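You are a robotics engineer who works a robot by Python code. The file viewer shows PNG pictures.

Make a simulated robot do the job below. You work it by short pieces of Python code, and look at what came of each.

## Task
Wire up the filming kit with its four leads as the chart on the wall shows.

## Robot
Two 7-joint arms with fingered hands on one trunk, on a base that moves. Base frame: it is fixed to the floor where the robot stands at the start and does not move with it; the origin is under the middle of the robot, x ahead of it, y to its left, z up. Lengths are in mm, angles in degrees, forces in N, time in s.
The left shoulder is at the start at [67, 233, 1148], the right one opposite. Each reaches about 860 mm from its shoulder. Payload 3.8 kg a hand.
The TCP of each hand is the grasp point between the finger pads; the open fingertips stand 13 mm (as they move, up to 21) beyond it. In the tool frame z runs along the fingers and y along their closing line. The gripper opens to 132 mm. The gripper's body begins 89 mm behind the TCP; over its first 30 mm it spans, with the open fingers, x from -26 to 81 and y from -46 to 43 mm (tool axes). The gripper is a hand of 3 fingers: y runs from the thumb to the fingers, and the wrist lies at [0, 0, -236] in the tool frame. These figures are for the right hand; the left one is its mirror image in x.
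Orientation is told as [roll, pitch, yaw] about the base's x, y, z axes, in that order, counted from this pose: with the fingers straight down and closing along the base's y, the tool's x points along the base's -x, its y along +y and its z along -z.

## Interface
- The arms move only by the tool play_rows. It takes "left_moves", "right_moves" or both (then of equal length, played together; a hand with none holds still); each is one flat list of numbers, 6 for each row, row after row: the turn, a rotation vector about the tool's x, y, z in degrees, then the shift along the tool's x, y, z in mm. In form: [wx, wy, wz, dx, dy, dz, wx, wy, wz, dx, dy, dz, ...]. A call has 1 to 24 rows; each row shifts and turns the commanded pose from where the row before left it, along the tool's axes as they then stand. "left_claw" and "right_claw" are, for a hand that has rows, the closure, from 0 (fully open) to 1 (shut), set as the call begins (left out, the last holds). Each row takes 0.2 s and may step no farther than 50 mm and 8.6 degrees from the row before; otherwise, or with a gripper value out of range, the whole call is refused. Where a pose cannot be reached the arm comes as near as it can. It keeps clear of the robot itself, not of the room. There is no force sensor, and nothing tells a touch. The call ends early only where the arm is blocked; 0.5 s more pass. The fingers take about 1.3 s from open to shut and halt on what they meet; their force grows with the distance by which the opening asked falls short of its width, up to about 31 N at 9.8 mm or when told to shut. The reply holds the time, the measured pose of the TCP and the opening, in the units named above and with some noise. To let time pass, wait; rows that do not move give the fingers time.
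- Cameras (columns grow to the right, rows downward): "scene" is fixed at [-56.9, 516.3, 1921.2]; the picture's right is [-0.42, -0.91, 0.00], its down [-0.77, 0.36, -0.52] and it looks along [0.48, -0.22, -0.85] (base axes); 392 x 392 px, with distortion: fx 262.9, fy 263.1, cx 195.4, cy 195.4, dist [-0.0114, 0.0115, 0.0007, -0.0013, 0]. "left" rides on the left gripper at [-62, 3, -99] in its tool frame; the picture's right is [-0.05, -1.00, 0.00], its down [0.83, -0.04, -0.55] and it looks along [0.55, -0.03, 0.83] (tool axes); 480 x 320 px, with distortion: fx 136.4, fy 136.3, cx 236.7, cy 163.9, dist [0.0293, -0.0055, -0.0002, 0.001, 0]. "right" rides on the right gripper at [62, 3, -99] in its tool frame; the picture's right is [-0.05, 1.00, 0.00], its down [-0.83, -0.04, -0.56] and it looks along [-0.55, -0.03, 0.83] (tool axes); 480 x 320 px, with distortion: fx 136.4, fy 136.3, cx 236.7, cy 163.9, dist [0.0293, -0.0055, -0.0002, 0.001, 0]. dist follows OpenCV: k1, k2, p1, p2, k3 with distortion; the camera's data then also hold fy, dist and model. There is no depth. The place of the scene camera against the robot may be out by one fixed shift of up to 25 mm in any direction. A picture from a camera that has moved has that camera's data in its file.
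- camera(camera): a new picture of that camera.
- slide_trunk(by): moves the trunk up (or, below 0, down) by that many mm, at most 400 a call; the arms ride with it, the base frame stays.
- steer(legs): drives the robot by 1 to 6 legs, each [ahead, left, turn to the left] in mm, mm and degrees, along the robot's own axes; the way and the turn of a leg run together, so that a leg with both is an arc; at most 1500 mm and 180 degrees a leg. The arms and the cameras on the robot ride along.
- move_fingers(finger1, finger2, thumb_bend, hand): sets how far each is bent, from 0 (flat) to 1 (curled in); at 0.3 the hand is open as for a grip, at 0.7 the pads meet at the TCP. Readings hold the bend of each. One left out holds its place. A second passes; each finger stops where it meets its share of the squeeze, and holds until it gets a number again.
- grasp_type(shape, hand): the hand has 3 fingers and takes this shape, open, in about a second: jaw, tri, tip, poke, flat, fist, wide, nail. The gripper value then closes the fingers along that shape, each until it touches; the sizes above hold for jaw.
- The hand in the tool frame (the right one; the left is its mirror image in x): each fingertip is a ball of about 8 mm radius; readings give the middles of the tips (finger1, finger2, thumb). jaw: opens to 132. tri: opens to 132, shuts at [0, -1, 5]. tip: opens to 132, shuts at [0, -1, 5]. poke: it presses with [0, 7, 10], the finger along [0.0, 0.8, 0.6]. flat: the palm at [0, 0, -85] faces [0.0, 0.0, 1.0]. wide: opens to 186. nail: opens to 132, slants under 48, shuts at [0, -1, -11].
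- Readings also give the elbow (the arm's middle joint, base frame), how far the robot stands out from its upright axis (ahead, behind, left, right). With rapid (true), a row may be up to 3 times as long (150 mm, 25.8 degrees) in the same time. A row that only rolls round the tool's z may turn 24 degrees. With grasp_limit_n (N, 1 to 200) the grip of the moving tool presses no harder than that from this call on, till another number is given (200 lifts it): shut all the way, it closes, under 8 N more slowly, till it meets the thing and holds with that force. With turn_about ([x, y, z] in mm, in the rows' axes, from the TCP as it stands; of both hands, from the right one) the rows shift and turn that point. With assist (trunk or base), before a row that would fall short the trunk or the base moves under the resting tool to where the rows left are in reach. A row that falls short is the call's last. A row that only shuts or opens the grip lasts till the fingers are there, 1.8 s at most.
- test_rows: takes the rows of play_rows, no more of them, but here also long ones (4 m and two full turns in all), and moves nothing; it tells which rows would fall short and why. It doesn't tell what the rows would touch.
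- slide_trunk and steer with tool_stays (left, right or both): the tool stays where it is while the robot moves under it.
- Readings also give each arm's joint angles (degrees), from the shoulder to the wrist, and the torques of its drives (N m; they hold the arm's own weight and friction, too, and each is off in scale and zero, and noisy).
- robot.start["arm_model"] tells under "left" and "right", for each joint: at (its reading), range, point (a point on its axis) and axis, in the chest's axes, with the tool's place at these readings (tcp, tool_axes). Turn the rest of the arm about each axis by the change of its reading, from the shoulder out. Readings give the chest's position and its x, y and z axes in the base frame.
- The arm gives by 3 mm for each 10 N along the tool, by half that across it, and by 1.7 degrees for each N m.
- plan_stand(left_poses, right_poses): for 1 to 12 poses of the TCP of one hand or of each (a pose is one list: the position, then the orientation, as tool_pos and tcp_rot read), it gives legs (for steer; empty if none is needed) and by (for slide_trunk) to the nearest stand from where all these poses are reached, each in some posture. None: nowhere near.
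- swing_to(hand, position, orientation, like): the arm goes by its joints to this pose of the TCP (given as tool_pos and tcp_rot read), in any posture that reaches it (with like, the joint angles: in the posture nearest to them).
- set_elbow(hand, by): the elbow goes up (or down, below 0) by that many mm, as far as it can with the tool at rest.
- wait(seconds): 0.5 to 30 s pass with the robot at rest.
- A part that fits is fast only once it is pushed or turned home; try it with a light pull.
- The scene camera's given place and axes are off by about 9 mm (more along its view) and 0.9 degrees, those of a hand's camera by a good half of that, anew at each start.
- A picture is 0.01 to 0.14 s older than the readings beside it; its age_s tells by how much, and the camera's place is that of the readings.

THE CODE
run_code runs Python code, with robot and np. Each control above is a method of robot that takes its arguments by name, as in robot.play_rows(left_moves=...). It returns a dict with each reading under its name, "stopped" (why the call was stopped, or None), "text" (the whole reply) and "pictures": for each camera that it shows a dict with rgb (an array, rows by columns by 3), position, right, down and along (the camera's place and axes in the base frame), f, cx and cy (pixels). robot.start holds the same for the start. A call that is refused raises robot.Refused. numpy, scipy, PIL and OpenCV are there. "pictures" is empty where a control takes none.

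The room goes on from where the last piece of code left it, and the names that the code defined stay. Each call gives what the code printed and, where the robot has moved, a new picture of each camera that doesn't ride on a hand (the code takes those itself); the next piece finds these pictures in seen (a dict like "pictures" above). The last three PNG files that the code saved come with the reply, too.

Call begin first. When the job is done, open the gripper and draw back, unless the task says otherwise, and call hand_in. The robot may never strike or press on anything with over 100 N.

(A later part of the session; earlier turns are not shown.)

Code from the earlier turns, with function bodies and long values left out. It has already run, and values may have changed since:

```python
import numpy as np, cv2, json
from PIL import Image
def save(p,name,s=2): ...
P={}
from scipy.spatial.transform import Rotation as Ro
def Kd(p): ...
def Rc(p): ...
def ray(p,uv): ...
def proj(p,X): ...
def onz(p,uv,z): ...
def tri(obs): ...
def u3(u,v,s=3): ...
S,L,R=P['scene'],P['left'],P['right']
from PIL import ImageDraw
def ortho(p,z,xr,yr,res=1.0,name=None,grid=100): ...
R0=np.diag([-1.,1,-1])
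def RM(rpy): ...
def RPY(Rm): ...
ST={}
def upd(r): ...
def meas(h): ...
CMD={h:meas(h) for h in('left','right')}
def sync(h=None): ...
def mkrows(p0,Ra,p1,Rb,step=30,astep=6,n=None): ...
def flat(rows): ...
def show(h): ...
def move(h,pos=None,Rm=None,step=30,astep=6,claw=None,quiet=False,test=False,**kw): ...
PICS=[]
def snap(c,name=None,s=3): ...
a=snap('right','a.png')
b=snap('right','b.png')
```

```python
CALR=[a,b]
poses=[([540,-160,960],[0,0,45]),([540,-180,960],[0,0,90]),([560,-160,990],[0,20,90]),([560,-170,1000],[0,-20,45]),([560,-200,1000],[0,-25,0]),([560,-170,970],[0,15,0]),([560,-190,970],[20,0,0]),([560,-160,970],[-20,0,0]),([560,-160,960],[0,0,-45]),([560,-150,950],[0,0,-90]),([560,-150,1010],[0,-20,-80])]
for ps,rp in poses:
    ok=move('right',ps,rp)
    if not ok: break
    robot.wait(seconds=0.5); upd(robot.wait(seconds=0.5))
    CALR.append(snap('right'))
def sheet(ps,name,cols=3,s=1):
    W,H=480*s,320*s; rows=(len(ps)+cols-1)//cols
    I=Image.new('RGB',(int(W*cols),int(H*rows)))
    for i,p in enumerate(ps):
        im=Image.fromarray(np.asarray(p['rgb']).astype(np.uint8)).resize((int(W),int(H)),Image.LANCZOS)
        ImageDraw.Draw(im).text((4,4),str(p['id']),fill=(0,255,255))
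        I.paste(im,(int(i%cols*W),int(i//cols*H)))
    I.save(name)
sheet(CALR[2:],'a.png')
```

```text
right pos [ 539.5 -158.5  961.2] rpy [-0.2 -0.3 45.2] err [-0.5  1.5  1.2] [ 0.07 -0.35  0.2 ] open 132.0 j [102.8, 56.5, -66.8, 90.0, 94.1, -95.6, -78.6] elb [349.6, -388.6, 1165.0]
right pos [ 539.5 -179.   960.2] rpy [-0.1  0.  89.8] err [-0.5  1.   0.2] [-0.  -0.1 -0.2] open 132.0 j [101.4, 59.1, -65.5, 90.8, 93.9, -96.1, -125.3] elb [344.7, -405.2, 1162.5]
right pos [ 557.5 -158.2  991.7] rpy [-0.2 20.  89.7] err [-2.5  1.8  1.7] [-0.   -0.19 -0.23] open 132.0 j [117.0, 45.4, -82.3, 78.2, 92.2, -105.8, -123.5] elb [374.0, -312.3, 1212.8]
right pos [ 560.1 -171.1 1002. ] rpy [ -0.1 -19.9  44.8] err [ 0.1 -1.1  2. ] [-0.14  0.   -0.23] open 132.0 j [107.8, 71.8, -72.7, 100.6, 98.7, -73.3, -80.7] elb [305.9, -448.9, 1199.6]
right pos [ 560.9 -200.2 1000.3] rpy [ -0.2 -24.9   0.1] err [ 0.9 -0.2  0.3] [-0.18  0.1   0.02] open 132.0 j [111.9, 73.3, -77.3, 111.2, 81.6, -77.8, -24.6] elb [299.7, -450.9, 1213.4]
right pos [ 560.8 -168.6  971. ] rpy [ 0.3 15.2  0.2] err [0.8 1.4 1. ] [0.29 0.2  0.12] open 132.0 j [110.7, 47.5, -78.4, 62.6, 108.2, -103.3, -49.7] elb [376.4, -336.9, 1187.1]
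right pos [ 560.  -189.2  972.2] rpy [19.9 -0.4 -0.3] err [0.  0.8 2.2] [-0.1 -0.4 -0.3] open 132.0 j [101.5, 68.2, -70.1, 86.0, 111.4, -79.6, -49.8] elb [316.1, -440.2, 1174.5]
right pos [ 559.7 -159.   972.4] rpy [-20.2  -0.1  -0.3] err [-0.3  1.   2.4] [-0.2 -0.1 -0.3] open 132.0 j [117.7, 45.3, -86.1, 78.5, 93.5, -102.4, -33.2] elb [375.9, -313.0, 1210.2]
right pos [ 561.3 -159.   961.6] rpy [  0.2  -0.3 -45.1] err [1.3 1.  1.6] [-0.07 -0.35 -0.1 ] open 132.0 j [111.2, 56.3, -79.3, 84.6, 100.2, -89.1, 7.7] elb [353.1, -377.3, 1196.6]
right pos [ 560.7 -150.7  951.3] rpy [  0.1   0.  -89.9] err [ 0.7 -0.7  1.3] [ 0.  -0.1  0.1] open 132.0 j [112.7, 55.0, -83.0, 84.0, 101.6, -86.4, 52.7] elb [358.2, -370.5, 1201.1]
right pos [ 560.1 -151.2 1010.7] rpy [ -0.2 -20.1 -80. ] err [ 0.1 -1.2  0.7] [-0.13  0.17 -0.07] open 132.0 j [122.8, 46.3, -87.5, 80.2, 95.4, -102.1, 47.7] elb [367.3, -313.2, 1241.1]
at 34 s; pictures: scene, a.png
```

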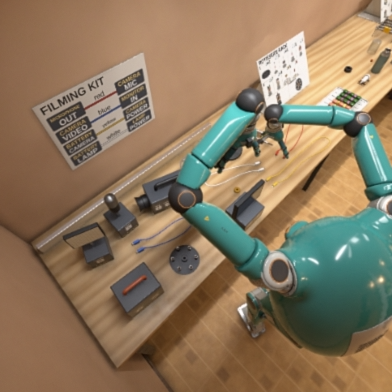

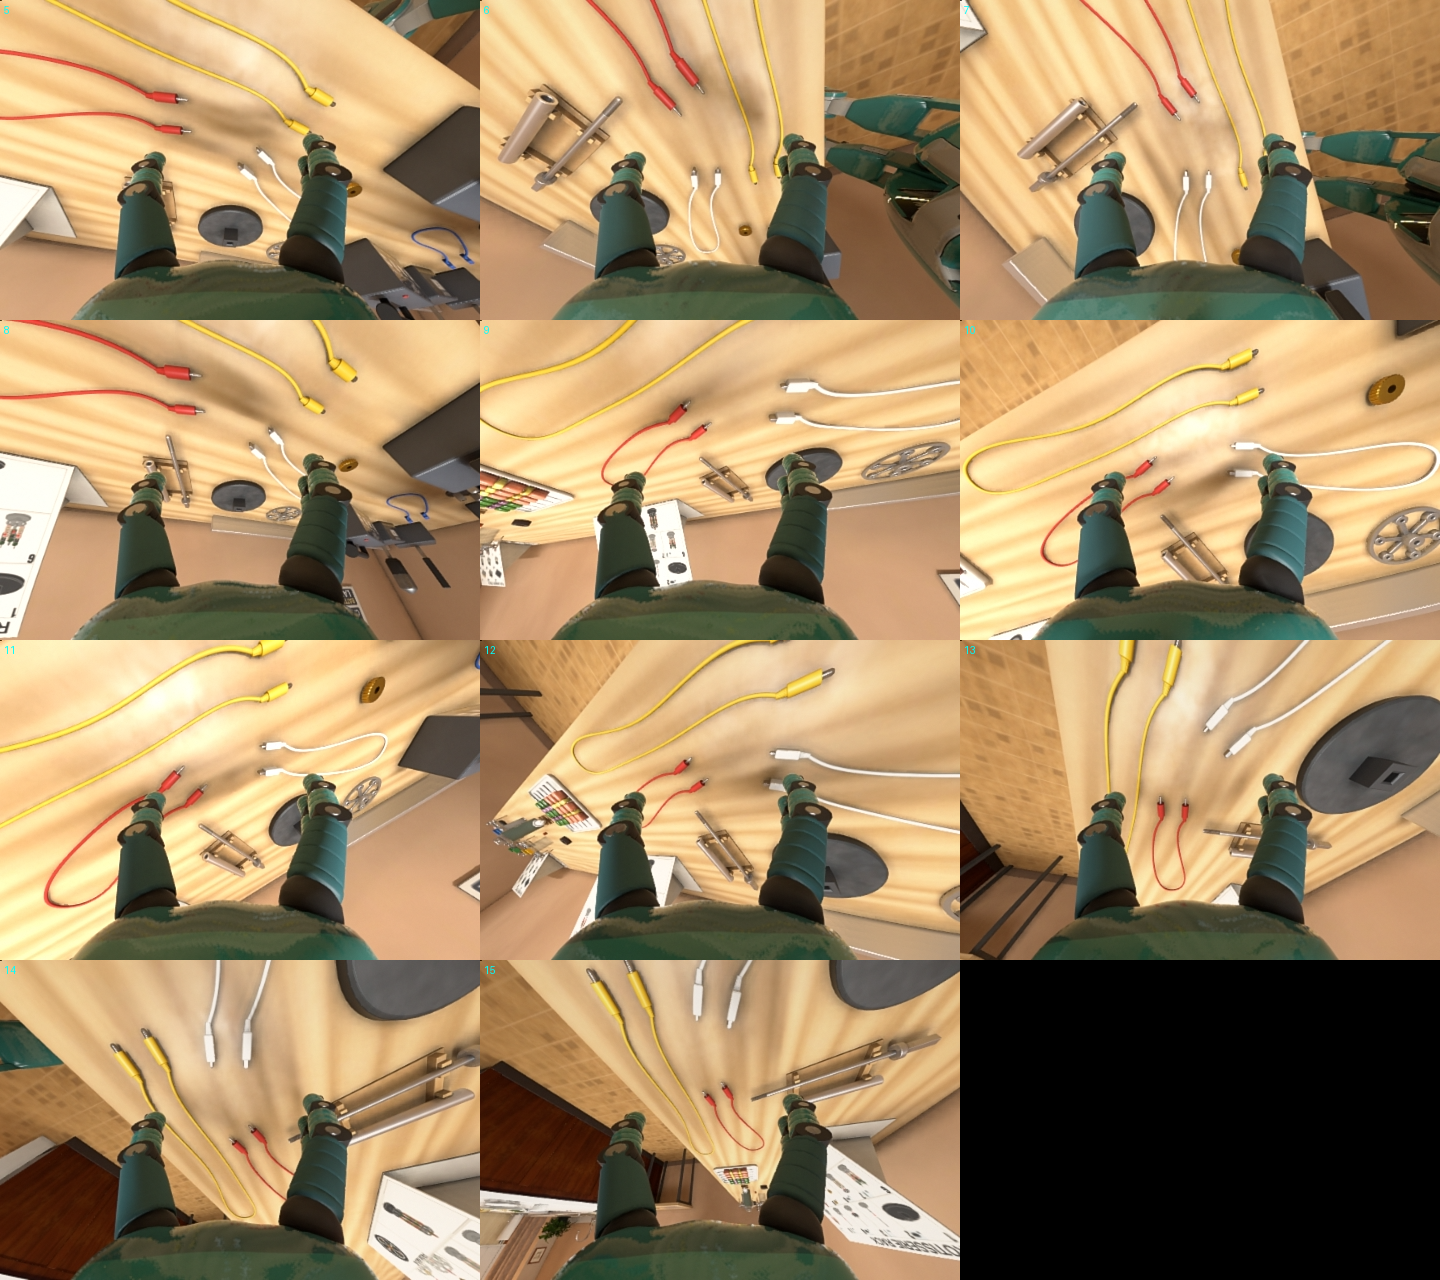

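```python
def look(p,X,half=30,size=300,up=(0,0,1)):
    # virtual camera aimed at X, field +-half mm at X
    o=np.array(p['position'],float); X=np.array(X,float); z=X-o; D=np.linalg.norm(z); z/=D
    x=np.cross(z,up); 
    if np.linalg.norm(x)<0.05: x=np.cross(z,(1,0,0))
    x/=np.linalg.norm(x); y=np.cross(z,x)
    g=(np.arange(size)-(size-1)/2)*2*half/size
    A,B=np.meshgrid(g,g)
    pts=X+A.reshape(-1,1)*x+B.reshape(-1,1)*y
    uv=projf(p,pts).reshape(size,size,2).astype(np.float32)
    im=cv2.remap(np.asarray(p['rgb']).astype(np.uint8),uv[...,0],uv[...,1],cv2.INTER_LANCZOS4)
    v=dict(rgb=im,position=o,right=x,down=y,along=z,f=D*size/(2*half),fy=D*size/(2*half),cx=(size-1)/2,cy=(size-1)/2,dist=np.zeros(5),id=p.get('id'))
    return v
def projf(p,pts):
    pts=np.atleast_2d(np.array(pts,float))
    Xc=(pts-np.array(p['position']))@Rc(p); K,d=Kd(p)
    x=Xc[:,0]/Xc[:,2]; y=Xc[:,1]/Xc[:,2]; r2=x*x+y*y
    rad=1+d[0]*r2+d[1]*r2*r2
    xd=x*rad+2*d[2]*x*y+d[3]*(r2+2*x*x); yd=y*rad+d[2]*(r2+2*y*y)+2*d[3]*x*y
    u=K[0,0]*xd+K[0,2]; v=K[1,1]*yd+K[1,2]
    bad=(Xc[:,2]<=0)|(r2>6); u[bad]=-1000
    return np.stack([u,v],1)
def tile(vs,name,cols=4,gam=1.0):
    ims=[np.asarray(v['rgb']) if isinstance(v,dict) else np.asarray(v) for v in vs]
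    H,W=ims[0].shape[:2]; rows=(len(ims)+cols-1)//cols
    I=Image.new('RGB',(W*min(cols,len(ims)),H*rows))
    for i,im in enumerate(ims):
        if gam!=1: im=(255*(im/255.)**gam)
        J=Image.fromarray(im.astype(np.uint8))
        if isinstance(vs[i],dict): ImageDraw.Draw(J).text((4,4),str(vs[i].get('id')),fill=(0,255,255))
        I.paste(J,(i%cols*W,i//cols*H))
    I.save(name)
tile([look(p,[563,-100,875],45,360) for p in CALR[1:]],'a.png')
tile([look(p,[585,-240,875],45,360) for p in CALR[1:]],'b.png')
tile([look(p,[460,-108,875],45,360) for p in CALR[1:]],'c.png')
```

```text
at 34 s; pictures: a.png, b.png, c.png
```

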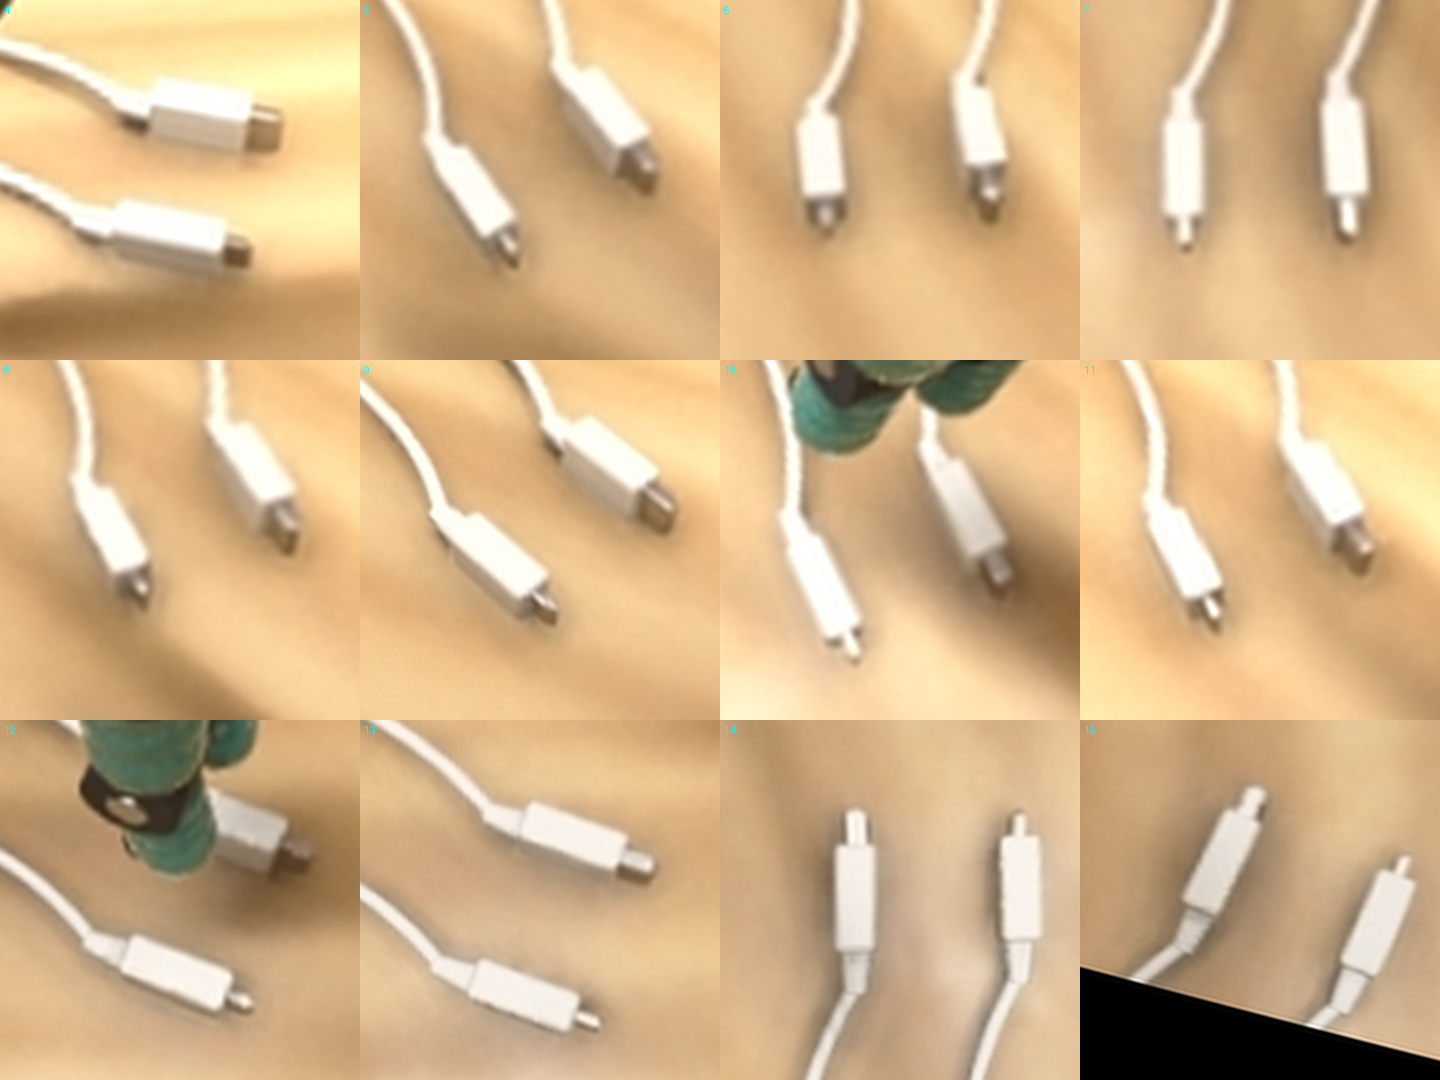

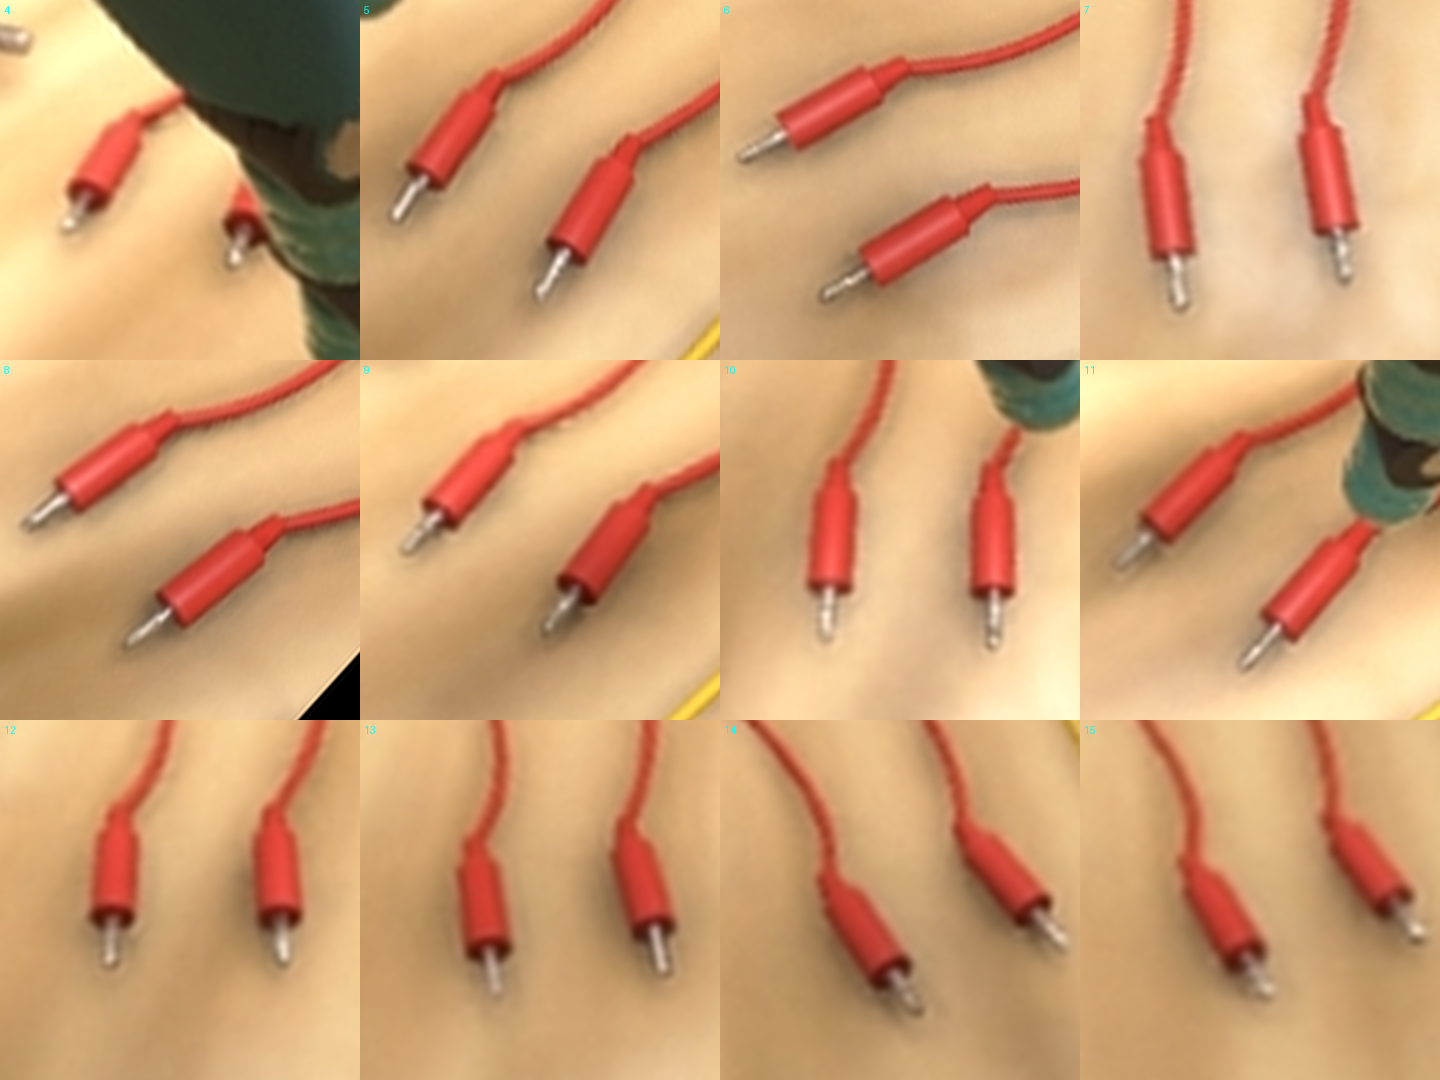

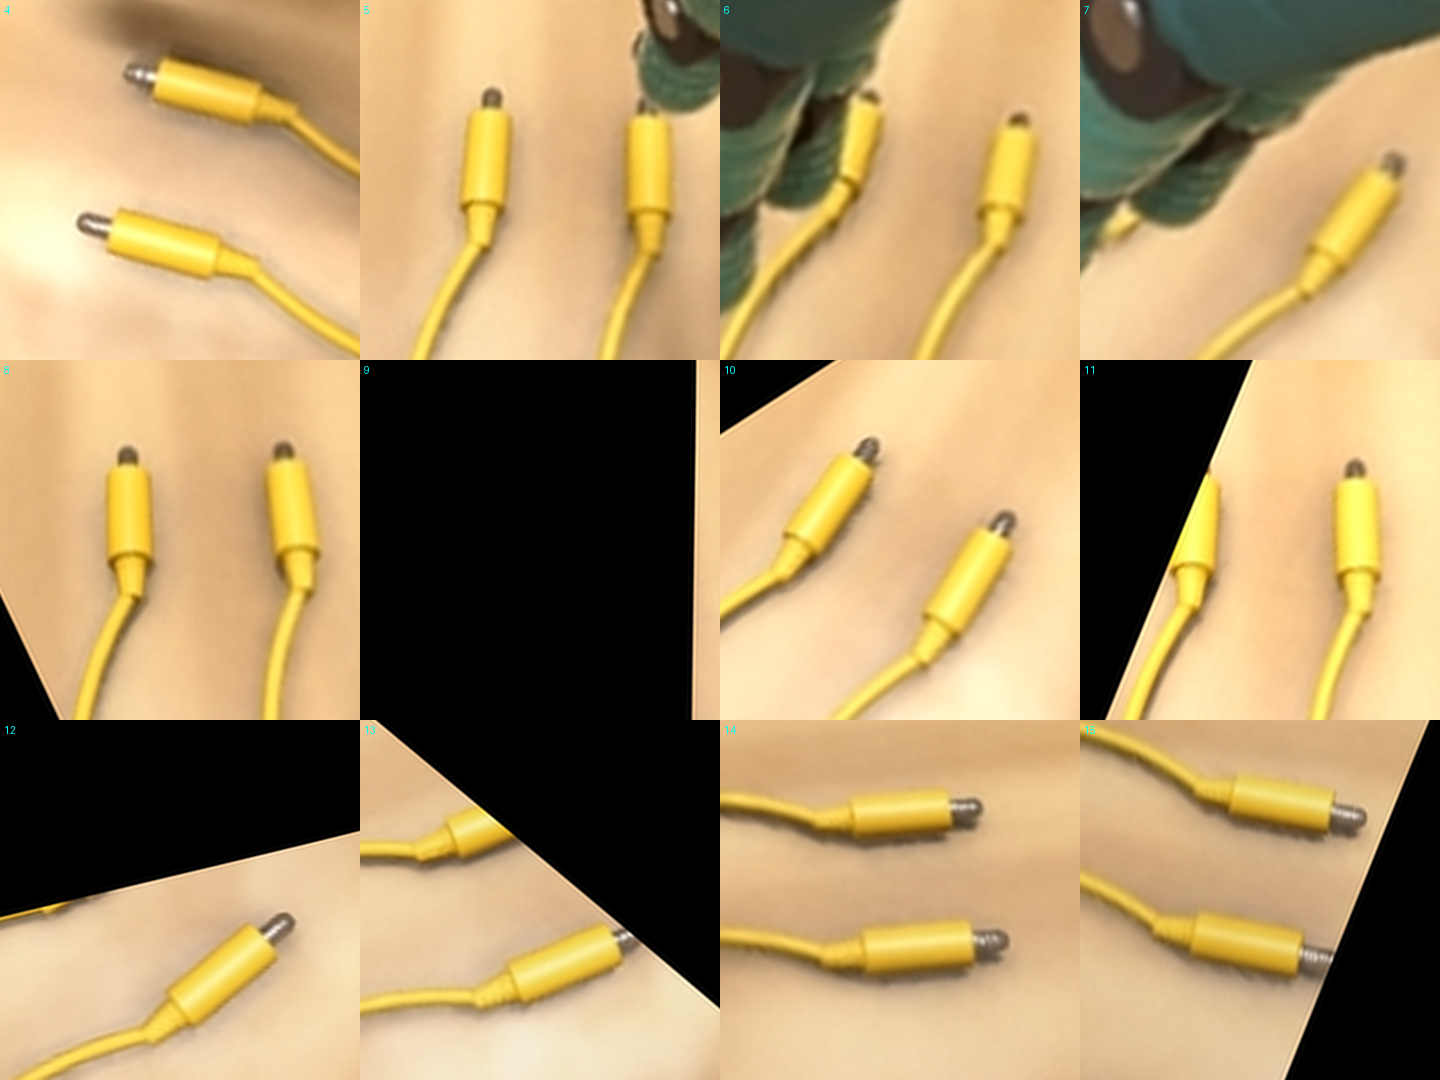

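```python
for p in CALR:
    print(p['id'],p['tR'].T@(p['position']-p['tp']),(p['tR'].T@Rc(p)).T.ravel().round(3))
```

```text
3 [ 62.15   2.47 -99.78] [-0.05  1.    0.   -0.83 -0.04 -0.56 -0.56 -0.03  0.83]
4 [ 61.27   3.17 -99.89] [-0.05  1.    0.   -0.83 -0.04 -0.56 -0.55 -0.03  0.83]
5 [ 62.09   1.95 -99.73] [-0.05  1.   -0.   -0.83 -0.04 -0.56 -0.56 -0.03  0.83]
6 [ 65.19   2.51 -99.8 ] [-0.05  1.   -0.   -0.83 -0.04 -0.56 -0.56 -0.03  0.83]
7 [ 63.23   1.45 -98.84] [-0.05  1.   -0.   -0.83 -0.04 -0.56 -0.55 -0.03  0.83]
8 [  62.63    3.55 -100.14] [-0.05  1.   -0.   -0.83 -0.04 -0.56 -0.55 -0.03  0.83]
9 [  61.92    4.02 -100.31] [-0.05  1.   -0.   -0.83 -0.04 -0.56 -0.56 -0.03  0.83]
10 [ 61.82   2.09 -97.83] [-0.05  1.   -0.   -0.83 -0.04 -0.56 -0.56 -0.03  0.83]
11 [ 61.3    3.05 -99.85] [-0.05  1.    0.   -0.83 -0.04 -0.56 -0.56 -0.03  0.83]
12 [ 62.16   1.02 -99.77] [-0.05  1.    0.   -0.83 -0.04 -0.56 -0.56 -0.03  0.83]
13 [  62.37    1.72 -100.11] [-0.05  1.   -0.   -0.83 -0.04 -0.56 -0.55 -0.03  0.83]
14 [ 63.19   3.01 -99.  ] [-0.05  1.   -0.   -0.83 -0.04 -0.56 -0.55 -0.03  0.83]
15 [ 63.08   2.82 -99.69] [-0.05  1.   -0.   -0.83 -0.04 -0.56 -0.56 -0.03  0.83]
at 34 s; pictures: none, as the robot has not moved
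```

```python
for i in range(6):
    r=upd(robot.wait(seconds=0.5)); p=robot.camera(camera='right')['pictures']['right']
    print(r['right_tool_pos'],r['right_tcp_rot'],p['position'],np.round(p['along'],4).tolist(),r['robot x, y, heading'],r['chest position'],r['right_joint angles'])
print(robot.camera(camera='right')['text'])
```

```text
[559.9, -151.3, 1010.6] [-0.1, -20.0, -80.1] [ 546.8  -58.8 1082.7] [0.1097, -0.7986, -0.5918] [-4.9, -1.0, -0.0] [22.5, 0.3, 1128.7] [122.7, 46.4, -87.5, 80.3, 95.4, -102.1, 47.7]
[559.9, -151.3, 1010.7] [-0.1, -20.0, -80.1] [ 546.7  -58.8 1082.8] [0.1097, -0.7986, -0.5918] [-4.9, -1.0, -0.0] [22.5, 0.3, 1128.7] [122.7, 46.4, -87.5, 80.3, 95.4, -102.1, 47.7]
[559.9, -151.3, 1010.7] [-0.1, -20.0, -80.1] [ 546.7  -58.8 1082.8] [0.1098, -0.7986, -0.5918] [-4.9, -1.0, -0.0] [22.5, 0.3, 1128.7] [122.8, 46.4, -87.5, 80.3, 95.4, -102.1, 47.7]
[559.9, -151.3, 1010.7] [-0.1, -20.0, -80.1] [ 546.7  -58.8 1082.8] [0.1098, -0.7985, -0.5918] [-4.9, -1.0, -0.0] [22.5, 0.3, 1128.7] [122.8, 46.4, -87.5, 80.3, 95.4, -102.1, 47.7]
[559.9, -151.3, 1010.7] [-0.1, -20.0, -80.1] [ 546.7  -58.8 1082.8] [0.1098, -0.7986, -0.5918] [-4.9, -1.0, -0.0] [22.5, 0.3, 1128.7] [122.8, 46.4, -87.5, 80.3, 95.4, -102.1, 47.7]
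[559.9, -151.3, 1010.7] [-0.1, -20.0, -80.1] [ 546.7  -58.8 1082.8] [0.1098, -0.7986, -0.5918] [-4.9, -1.0, -0.0] [22.5, 0.3, 1128.7] [122.8, 46.4, -87.5, 80.3, 95.4, -102.1, 47.7]
taken
at 37 s; pictures: scene
```

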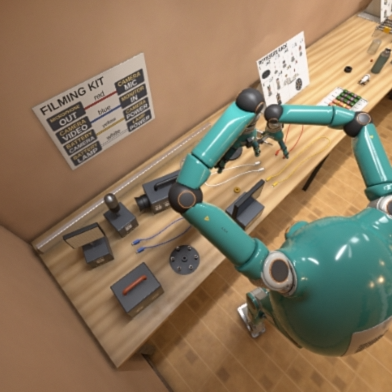

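```python
from scipy.optimize import least_squares
def cyl(x0,x1,r0,r1=None,n=24):
    r1=r0 if r1 is None else r1; t=np.linspace(0,2*np.pi,n,endpoint=False)
    return np.vstack([np.c_[np.full(n,x0),r0*np.cos(t),r0*np.sin(t)],np.c_[np.full(n,x1),r1*np.cos(t),r1*np.sin(t)]])
def box(x0,x1,w,h):
    return np.array([[x,y,z] for x in(x0,x1) for y in(-w/2,w/2) for z in(-h/2,h/2)],float)
def sil(v,parts,X,Rm):
    H,W=v['rgb'].shape[:2]; m=np.zeros((H,W),np.uint8)
    for q in parts:
        uv=projf(v,X+q@Rm.T); hull=cv2.convexHull((uv*16).round().astype(np.int32))
        cv2.fillConvexPoly(m,hull,255,cv2.LINE_AA,4)
    return m.astype(np.float32)/255
def cmap(rgb,col):
    a=np.asarray(rgb).astype(np.float32); r,g,b=a[...,0],a[...,1],a[...,2]; s=r+g+b+1e-3
    if col=='red': return np.clip(((r-g)/(r+20)-0.25)/0.35,0,1)
    if col=='yellow': return np.clip(((g-b)/(g+20)-0.35)/0.25,0,1)*(r>g*0.95)
    if col=='white': return np.clip((b/(r+5)-0.7)/0.22,0,1)*np.clip((r-90)/40,0,1)
    if col=='blue': return np.clip(((b-r)/(b+20)+0.1)/0.5,0,1)*(b>g)
def Rz(a): return Ro.from_euler('z',a,degrees=True).as_matrix()
# origin = body centre, x towards the pin
RND=[cyl(-13,13,5.5),cyl(-23,-13,2.6,4)]
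PL={'r1':dict(X=np.array([601.6,-230.8,873]),a=130,col='red',parts=RND),
    'r2':dict(X=np.array([567.7,-253.4,873]),a=130,col='red',parts=RND),
    'y1':dict(X=np.array([480.4,-102.9,873]),a=105,col='yellow',parts=RND),
    'y2':dict(X=np.array([441.4,-114.6,873]),a=105,col='yellow',parts=RND),
    'wA':dict(X=np.array([584,-101.3,876]),a=-90,col='white',parts=[box(-13,13,10,16),cyl(-23,-13,2.6,4)]),
    'wC':dict(X=np.array([543.3,-102,874]),a=-90,col='white',parts=[box(-13,13,10,12),cyl(-23,-13,2.6,4)])}
def outline(v,parts,X,Rm,col=(0,255,0)):
    im=np.ascontiguousarray(v['rgb']).copy()
    for q in parts:
        uv=projf(v,X+q@Rm.T); hull=cv2.convexHull((uv*16).round().astype(np.int32))
        cv2.polylines(im,[hull],True,col,1,cv2.LINE_AA,4)
    w=dict(v); w['rgb']=im; return w
vs=[]
for k,o in PL.items():
    for p in (PICS[4],PICS[7],PICS[10],PICS[14]):
        v=look(p,o['X'],30,240); vs.append(outline(v,o['parts'],o['X'],Rz(o['a'])))
tile(vs,'a.png',cols=4)
```

```text
at 37 s; pictures: a.png
```

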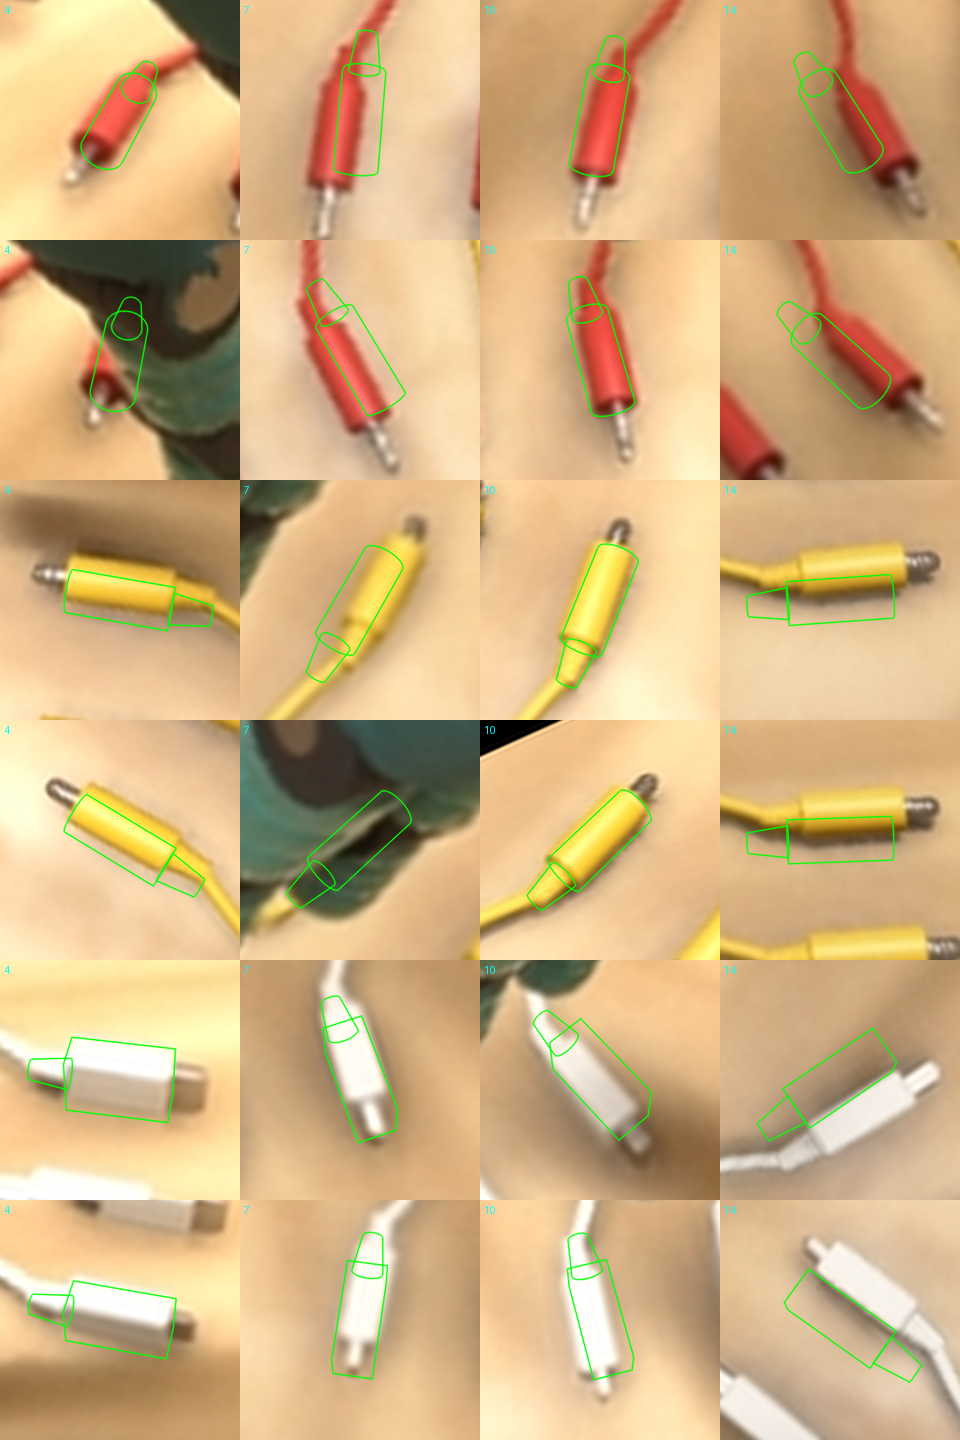

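```python
def match(p,o,half=36,size=216,rng=14):
    v=look(p,o['X'],half,size); m=cv2.GaussianBlur(sil(v,o['parts'],o['X'],o.get('R',Rz(o.get('a',0)))),(0,0),1.5)
    c=cmap(v['rgb'],o['col']).astype(np.float32)
    k=int(rng*size/(2*half)); t=m[k:-k,k:-k]
    w=(cv2.dilate((t>0.5).astype(np.uint8),np.ones((19,19),np.uint8))).astype(np.float32)
    sc=cv2.matchTemplate(c,t,cv2.TM_SQDIFF,mask=w)/w.sum()
    j,i=np.unravel_index(np.argmin(sc),sc.shape)
    if min(i,j)<1 or max(i,j)>=2*k: return None
    dx=0.5*(sc[j,i-1]-sc[j,i+1])/(sc[j,i-1]-2*sc[j,i]+sc[j,i+1]+1e-9); dy=0.5*(sc[j-1,i]-sc[j+1,i])/(sc[j-1,i]-2*sc[j,i]+sc[j+1,i]+1e-9)
    uv=(v['cx']+i+dx-k,v['cy']+j+dy-k); oo,d=ray(v,uv)
    px=projf(p,oo+d*200)[0]
    # occlusion / border check
    a=v['rgb'].astype(float); ww=np.zeros(c.shape,bool); ww[j:j+t.shape[0],i:i+t.shape[1]]=w>0
    occ=(((a[...,1]>a[...,0]+5)|(a.sum(2)<30))&ww).sum()/ww.sum()
    return px,float(sc[j,i]),occ
NOMp={'right':np.array([62.,3,-99]),'left':np.array([-62.,3,-99])}
def mountR(p): return p['tR'].T@Rc(p)
NOMR={'right':Ro.from_matrix(np.array([mountR(p) for p in CALR])).mean().as_matrix()}
MC={'right':np.zeros(6),'left':np.zeros(6)}
SRC='cam'
def fix(p,mc=None,src=None):
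    if p['cam']=='scene': return p
    h=p['cam']; mc=MC[h] if mc is None else mc; src=src or SRC
    q=dict(p)
    if src=='cam': pos=np.array(p['position']); Rm=Ro.from_matrix(Rc(p)).as_matrix()
    else: pos=p['tp']+p['tR']@NOMp[h]; Rm=p['tR']@NOMR[h]
    q['position']=pos+Rm@mc[:3]; Rm=Rm@Ro.from_rotvec(np.radians(mc[3:6])).as_matrix()
    q['right'],q['down'],q['along']=Rm.T
    return q
def gather(pics,PL,rng=14,thr=0.07):
    obs=[]
    for p in pics:
        for k,o in PL.items():
            uv=projf(fix(p),o['X'])[0]
            if not(10<uv[0]<470 and 10<uv[1]<300): continue
            m=match(fix(p),o,rng=rng)
            if m and m[1]<thr and m[2]<0.01: obs.append((p,k,m[0],m[1]))
    return obs
def BA(obs,PL,h,src):
    ks=[k for k in PL if any(o[1]==k for o in obs)]
    def f(x):
        F={}
        r=[]
        for p,k,uv,_ in obs:
            if p['id'] not in F: F[p['id']]=fix(p,x[:6],src)
            i=ks.index(k); r+=list(projf(F[p['id']],x[6+3*i:9+3*i])[0]-uv)
        return np.r_[r,x[:3]/30,x[3:6]/3]
    x0=np.r_[MC[h],np.concatenate([PL[k]['X'] for k in ks])]
    s=least_squares(f,x0,loss='soft_l1',f_scale=0.5)
    r=f(s.x)[:-6]; cov=np.linalg.inv(s.jac.T@s.jac)*np.mean(r**2)
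    print(src,'n',len(obs),'rms',np.sqrt(np.mean(r**2)),'med',np.median(abs(r)),'mc',s.x[:6],'sd',np.sqrt(np.diag(cov))[:6])
    return s.x,ks,r
for it in range(3):
    obs=gather(CALR,PL,rng=14 if it==0 else 6,thr=0.09)
    BA(obs,PL,'right','tool')
    x,ks,r=BA(obs,PL,'right','cam'); MC['right']=x[:6]
    for i,k in enumerate(ks): PL[k]['X']=x[6+3*i:9+3*i]
for k in PL: print(k,PL[k]['X'])
for o,rr in zip(obs,r.reshape(-1,2)): print(o[0]['id'],o[1],rr,round(o[3],3),end=' | ')
```

```text
code11:51: RuntimeWarning: invalid value encountered in sqrt
  print(src,'n',len(obs),'rms',np.sqrt(np.mean(r**2)),'med',np.median(abs(r)),'mc',s.x[:6],'sd',np.sqrt(np.diag(cov))[:6])
tool n 46 rms 0.35610555454961856 med 0.24471458889139797 mc [  3.77  -2.51 -13.35  -0.92   0.29  -0.07] sd [0.71 0.33 0.46  nan 0.14 0.1 ]
cam n 46 rms 0.5018843118907654 med 0.2317608747206208 mc [  1.9   -3.77 -11.56  -1.3    0.89  -0.37] sd [1.05 0.99 0.74 0.24 0.26 0.16]
tool n 43 rms 0.3403598658033075 med 0.2295022335271426 mc [  3.37  -2.91 -13.61  -1.03   0.38   0.02] sd [0.76 0.69 0.51 0.17 0.19 0.13]
cam n 43 rms 0.4578157359082568 med 0.2595297906003964 mc [  1.74  -3.99 -11.64  -1.34   0.91  -0.3 ] sd [1.03 0.97 0.73 0.24 0.26 0.16]
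tool n 43 rms 0.3473519296289568 med 0.23499416724258992 mc [  3.19  -3.02 -13.6   -1.04   0.42   0.03] sd [0.77 0.71 0.51 0.18 0.19 0.13]
cam n 43 rms 0.4678105790777924 med 0.26941841842337055 mc [  1.57  -4.06 -11.61  -1.35   0.95  -0.29] sd [1.05 0.99 0.75 0.24 0.27 0.16]
r1 [ 597.71 -224.58  884.84]
r2 [ 565.5  -248.92  885.26]
y1 [477.02 -98.34 884.38]
y2 [ 438.26 -110.64  883.55]
wA [574.63 -90.87 929.28]
wC [537.26 -96.23 884.65]
3 r1 [-0.04 -0.27] 0.059 | 3 r2 [-0.02  0.01] 0.057 | 3 y1 [ 0.41 -0.04] 0.027 | 3 y2 [-0.09 -0.14] 0.065 | 4 r1 [-0.33  0.05] 0.064 | 4 y1 [-0.38 -0.64] 0.061 | 4 y2 [-0.36 -0.2 ] 0.078 | 5 r1 [-0.24 -0.22] 0.038 | 5 r2 [-0.21 -0.26] 0.046 | 5 y1 [-0.14 -0.3 ] 0.03 | 5 y2 [-0.29 -0.18] 0.041 | 6 r1 [-0.22  1.06] 0.04 | 6 r2 [0.01 1.11] 0.033 | 6 y1 [-0.08  0.29] 0.035 | 7 r1 [-0.05  0.13] 0.049 | 7 r2 [-0.03  0.03] 0.048 | 7 y1 [-0.36 -0.17] 0.038 | 7 wC [ 0.47 -0.34] 0.071 | 8 r1 [-0.07  0.02] 0.037 | 8 r2 [-0.37  0.05] 0.035 | 8 y1 [-0.11  0.48] 0.028 | 8 y2 [-0.39  0.35] 0.041 | 9 r1 [-0.31 -0.89] 0.04 | 9 r2 [-0.35 -0.9 ] 0.04 | 10 r1 [0.46 0.34] 0.04 | 10 r2 [0.06 0.53] 0.049 | 10 y1 [1.07 0.17] 0.06 | 10 y2 [ 1.22 -0.34] 0.061 | 10 wC [ 0.95 -0.28] 0.066 | 11 r1 [-0.24  0.13] 0.027 | 11 y1 [ 0.02 -0.61] 0.038 | 12 r1 [1.45 0.03] 0.046 | 12 r2 [1.39 0.17] 0.048 | 13 r1 [ 0.18 -0.34] 0.049 | 13 r2 [ 0.16 -0.3 ] 0.054 | 13 wC [ 0.   -0.58] 0.059 | 14 r1 [-0.28  0.45] 0.048 | 14 r2 [-0.26  0.5 ] 0.042 | 14 wC [0.59 0.89] 0.078 | 15 r1 [0.04 0.33] 0.045 | 15 r2 [0.01 0.27] 0.052 | 15 y1 [0.18 0.23] 0.06 | 15 wC [ 0.55 -0.02] 0.054 |
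at 37 s; pictures: none, as the robot has not moved
```

```python
SRC='tool'
PL['wA']['X']=np.array([579,-96,886.])
def cmap(rgb,col):
    a=np.asarray(rgb).astype(np.float32); r,g,b=a[...,0],a[...,1],a[...,2]
    if col=='red': return np.clip(((r-g)/(r+20)-0.25)/0.3,0,1)
    if col=='yellow': return np.clip(((g-b)/(g+20)-0.3)/0.2,0,1)*(r>g*0.95)
    if col=='white': return np.clip((b/(r+5)-0.68)/0.2,0,1)*np.clip((r-90)/40,0,1)
    if col=='blue': return np.clip(((b-r)/(b+20)+0.1)/0.5,0,1)*(b>g)
MC['right']=np.array([3.19,-3.02,-13.6,-1.04,0.42,0.03])
def sph(c,r,n=200):
    g=np.random.RandomState(0).randn(n,3); return np.array(c)+r*g/np.linalg.norm(g,axis=1,keepdims=True)
p=PICS[4]; vs=[]
for mc in (np.zeros(6),MC['right']):
    q=fix(p,mc)
    for t in ST['right_fingertips']:
        v=look(q,p['tp']+p['tR']@np.array(t),25,360); vs.append(outline(v,[sph(t,8)],p['tp'],p['tR']))
tile(vs,'a.png',cols=3)
vs=[]
for k,o in PL.items():
    for p in (PICS[4],PICS[7],PICS[10],PICS[13],PICS[14],PICS[15]):
        v=look(fix(p),o['X'],30,240); vs.append(outline(v,o['parts'],o['X'],Rz(o['a'])))
tile(vs,'b.png',cols=6)
```

```text
at 37 s; pictures: a.png, b.png
```

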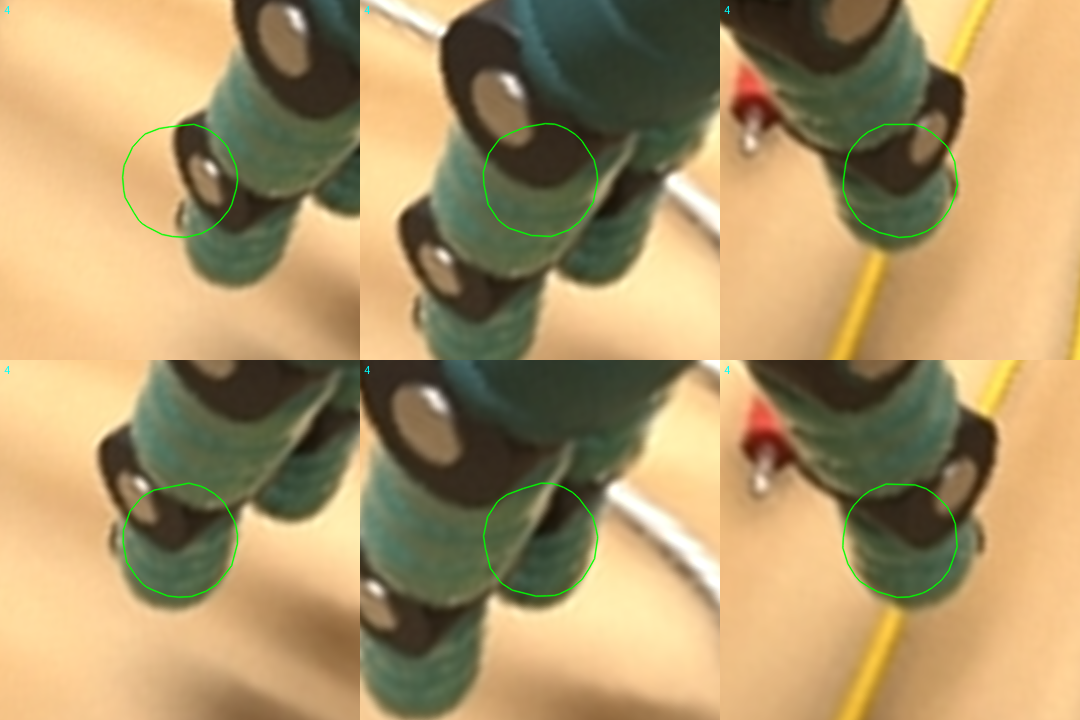

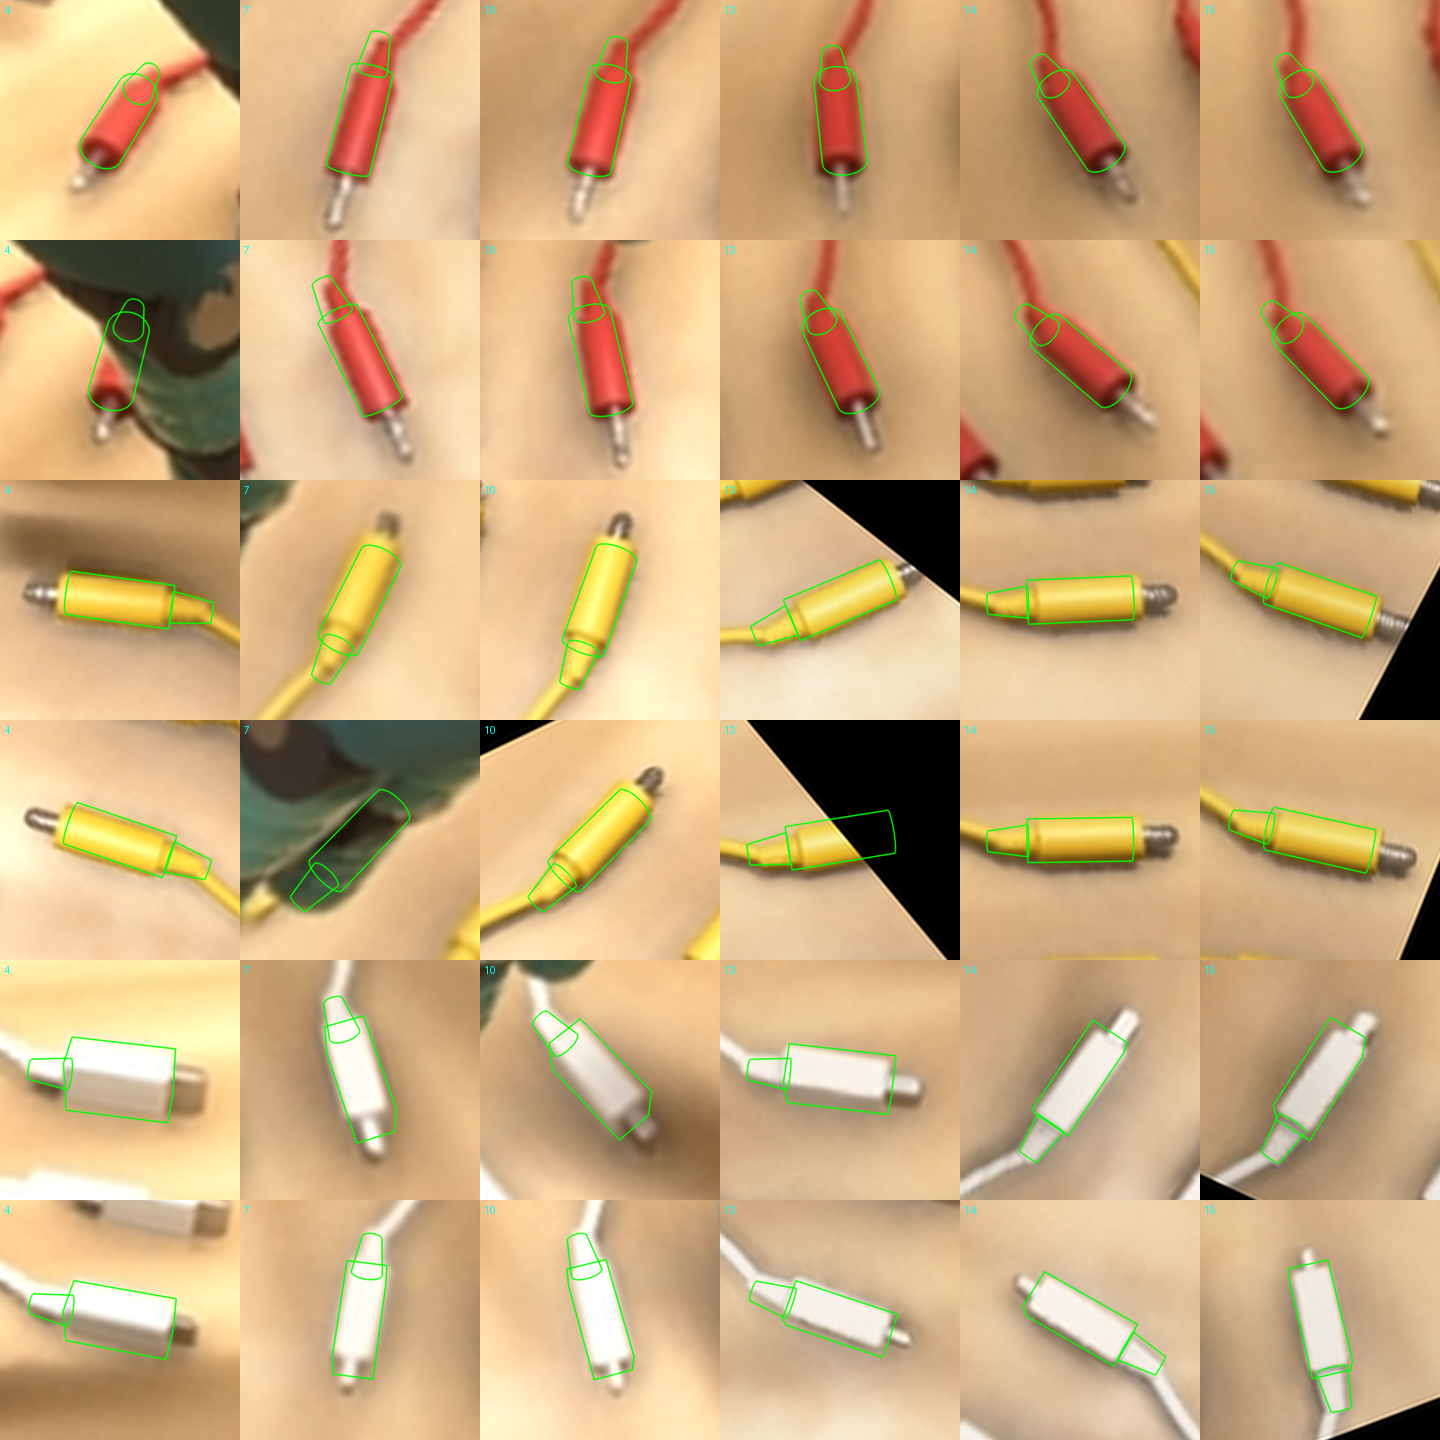

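```python
def HR(h,heading,tilt,roll=0):
    # camera behind, fingers tilted forward; roll about the heading axis
    base=RM([0,-tilt,0]) if h=='right' else RM([0,tilt,180])
    return Rz(heading)@Ro.from_euler('x',roll,degrees=True).as_matrix()@base
def swing(h,pos,Rm,like=None):
    a=dict(hand=h,position=[float(x) for x in pos],orientation=[float(x) for x in RPY(Rm)])
    if like is not None: a['like']=[float(x) for x in like]
    r=upd(robot.swing_to(**a))
    if r['stopped']: print('STOPPED',r['stopped']); sync(h)
    else: CMD[h]=(np.array(pos,float),Rm)
    show(h)
move('right',[480,-220,1130],HR('right',0,25))
swing('left',[470,250,1200],HR('left',0,35),like=[110,60,-65,100,105,-95,-20])
a=snap('left','a.png'); s=snap('scene','b.png')
```

```text
right pos [ 478.2 -220.3 1130.3] rpy [  0.3 -25.4   0. ] err [-1.8 -0.3  0.3] [ 0.27 -0.4   0.13] open 132.0 j [128.2, 84.1, -73.5, 118.4, 98.7, -89.6, -25.8] elb [237.0, -474.1, 1276.9]
left pos [ 469.1  249.6 1200.6] rpy [   0.1   35.2 -179.8] err [-0.9 -0.4  0.6] [-0.08 -0.2   0.14] open 132.1 j [121.8, 88.5, -54.3, 119.3, 95.7, -97.2, -28.8] elb [220.6, 494.3, 1262.5]
at 46 s; pictures: scene, a.png, b.png
```

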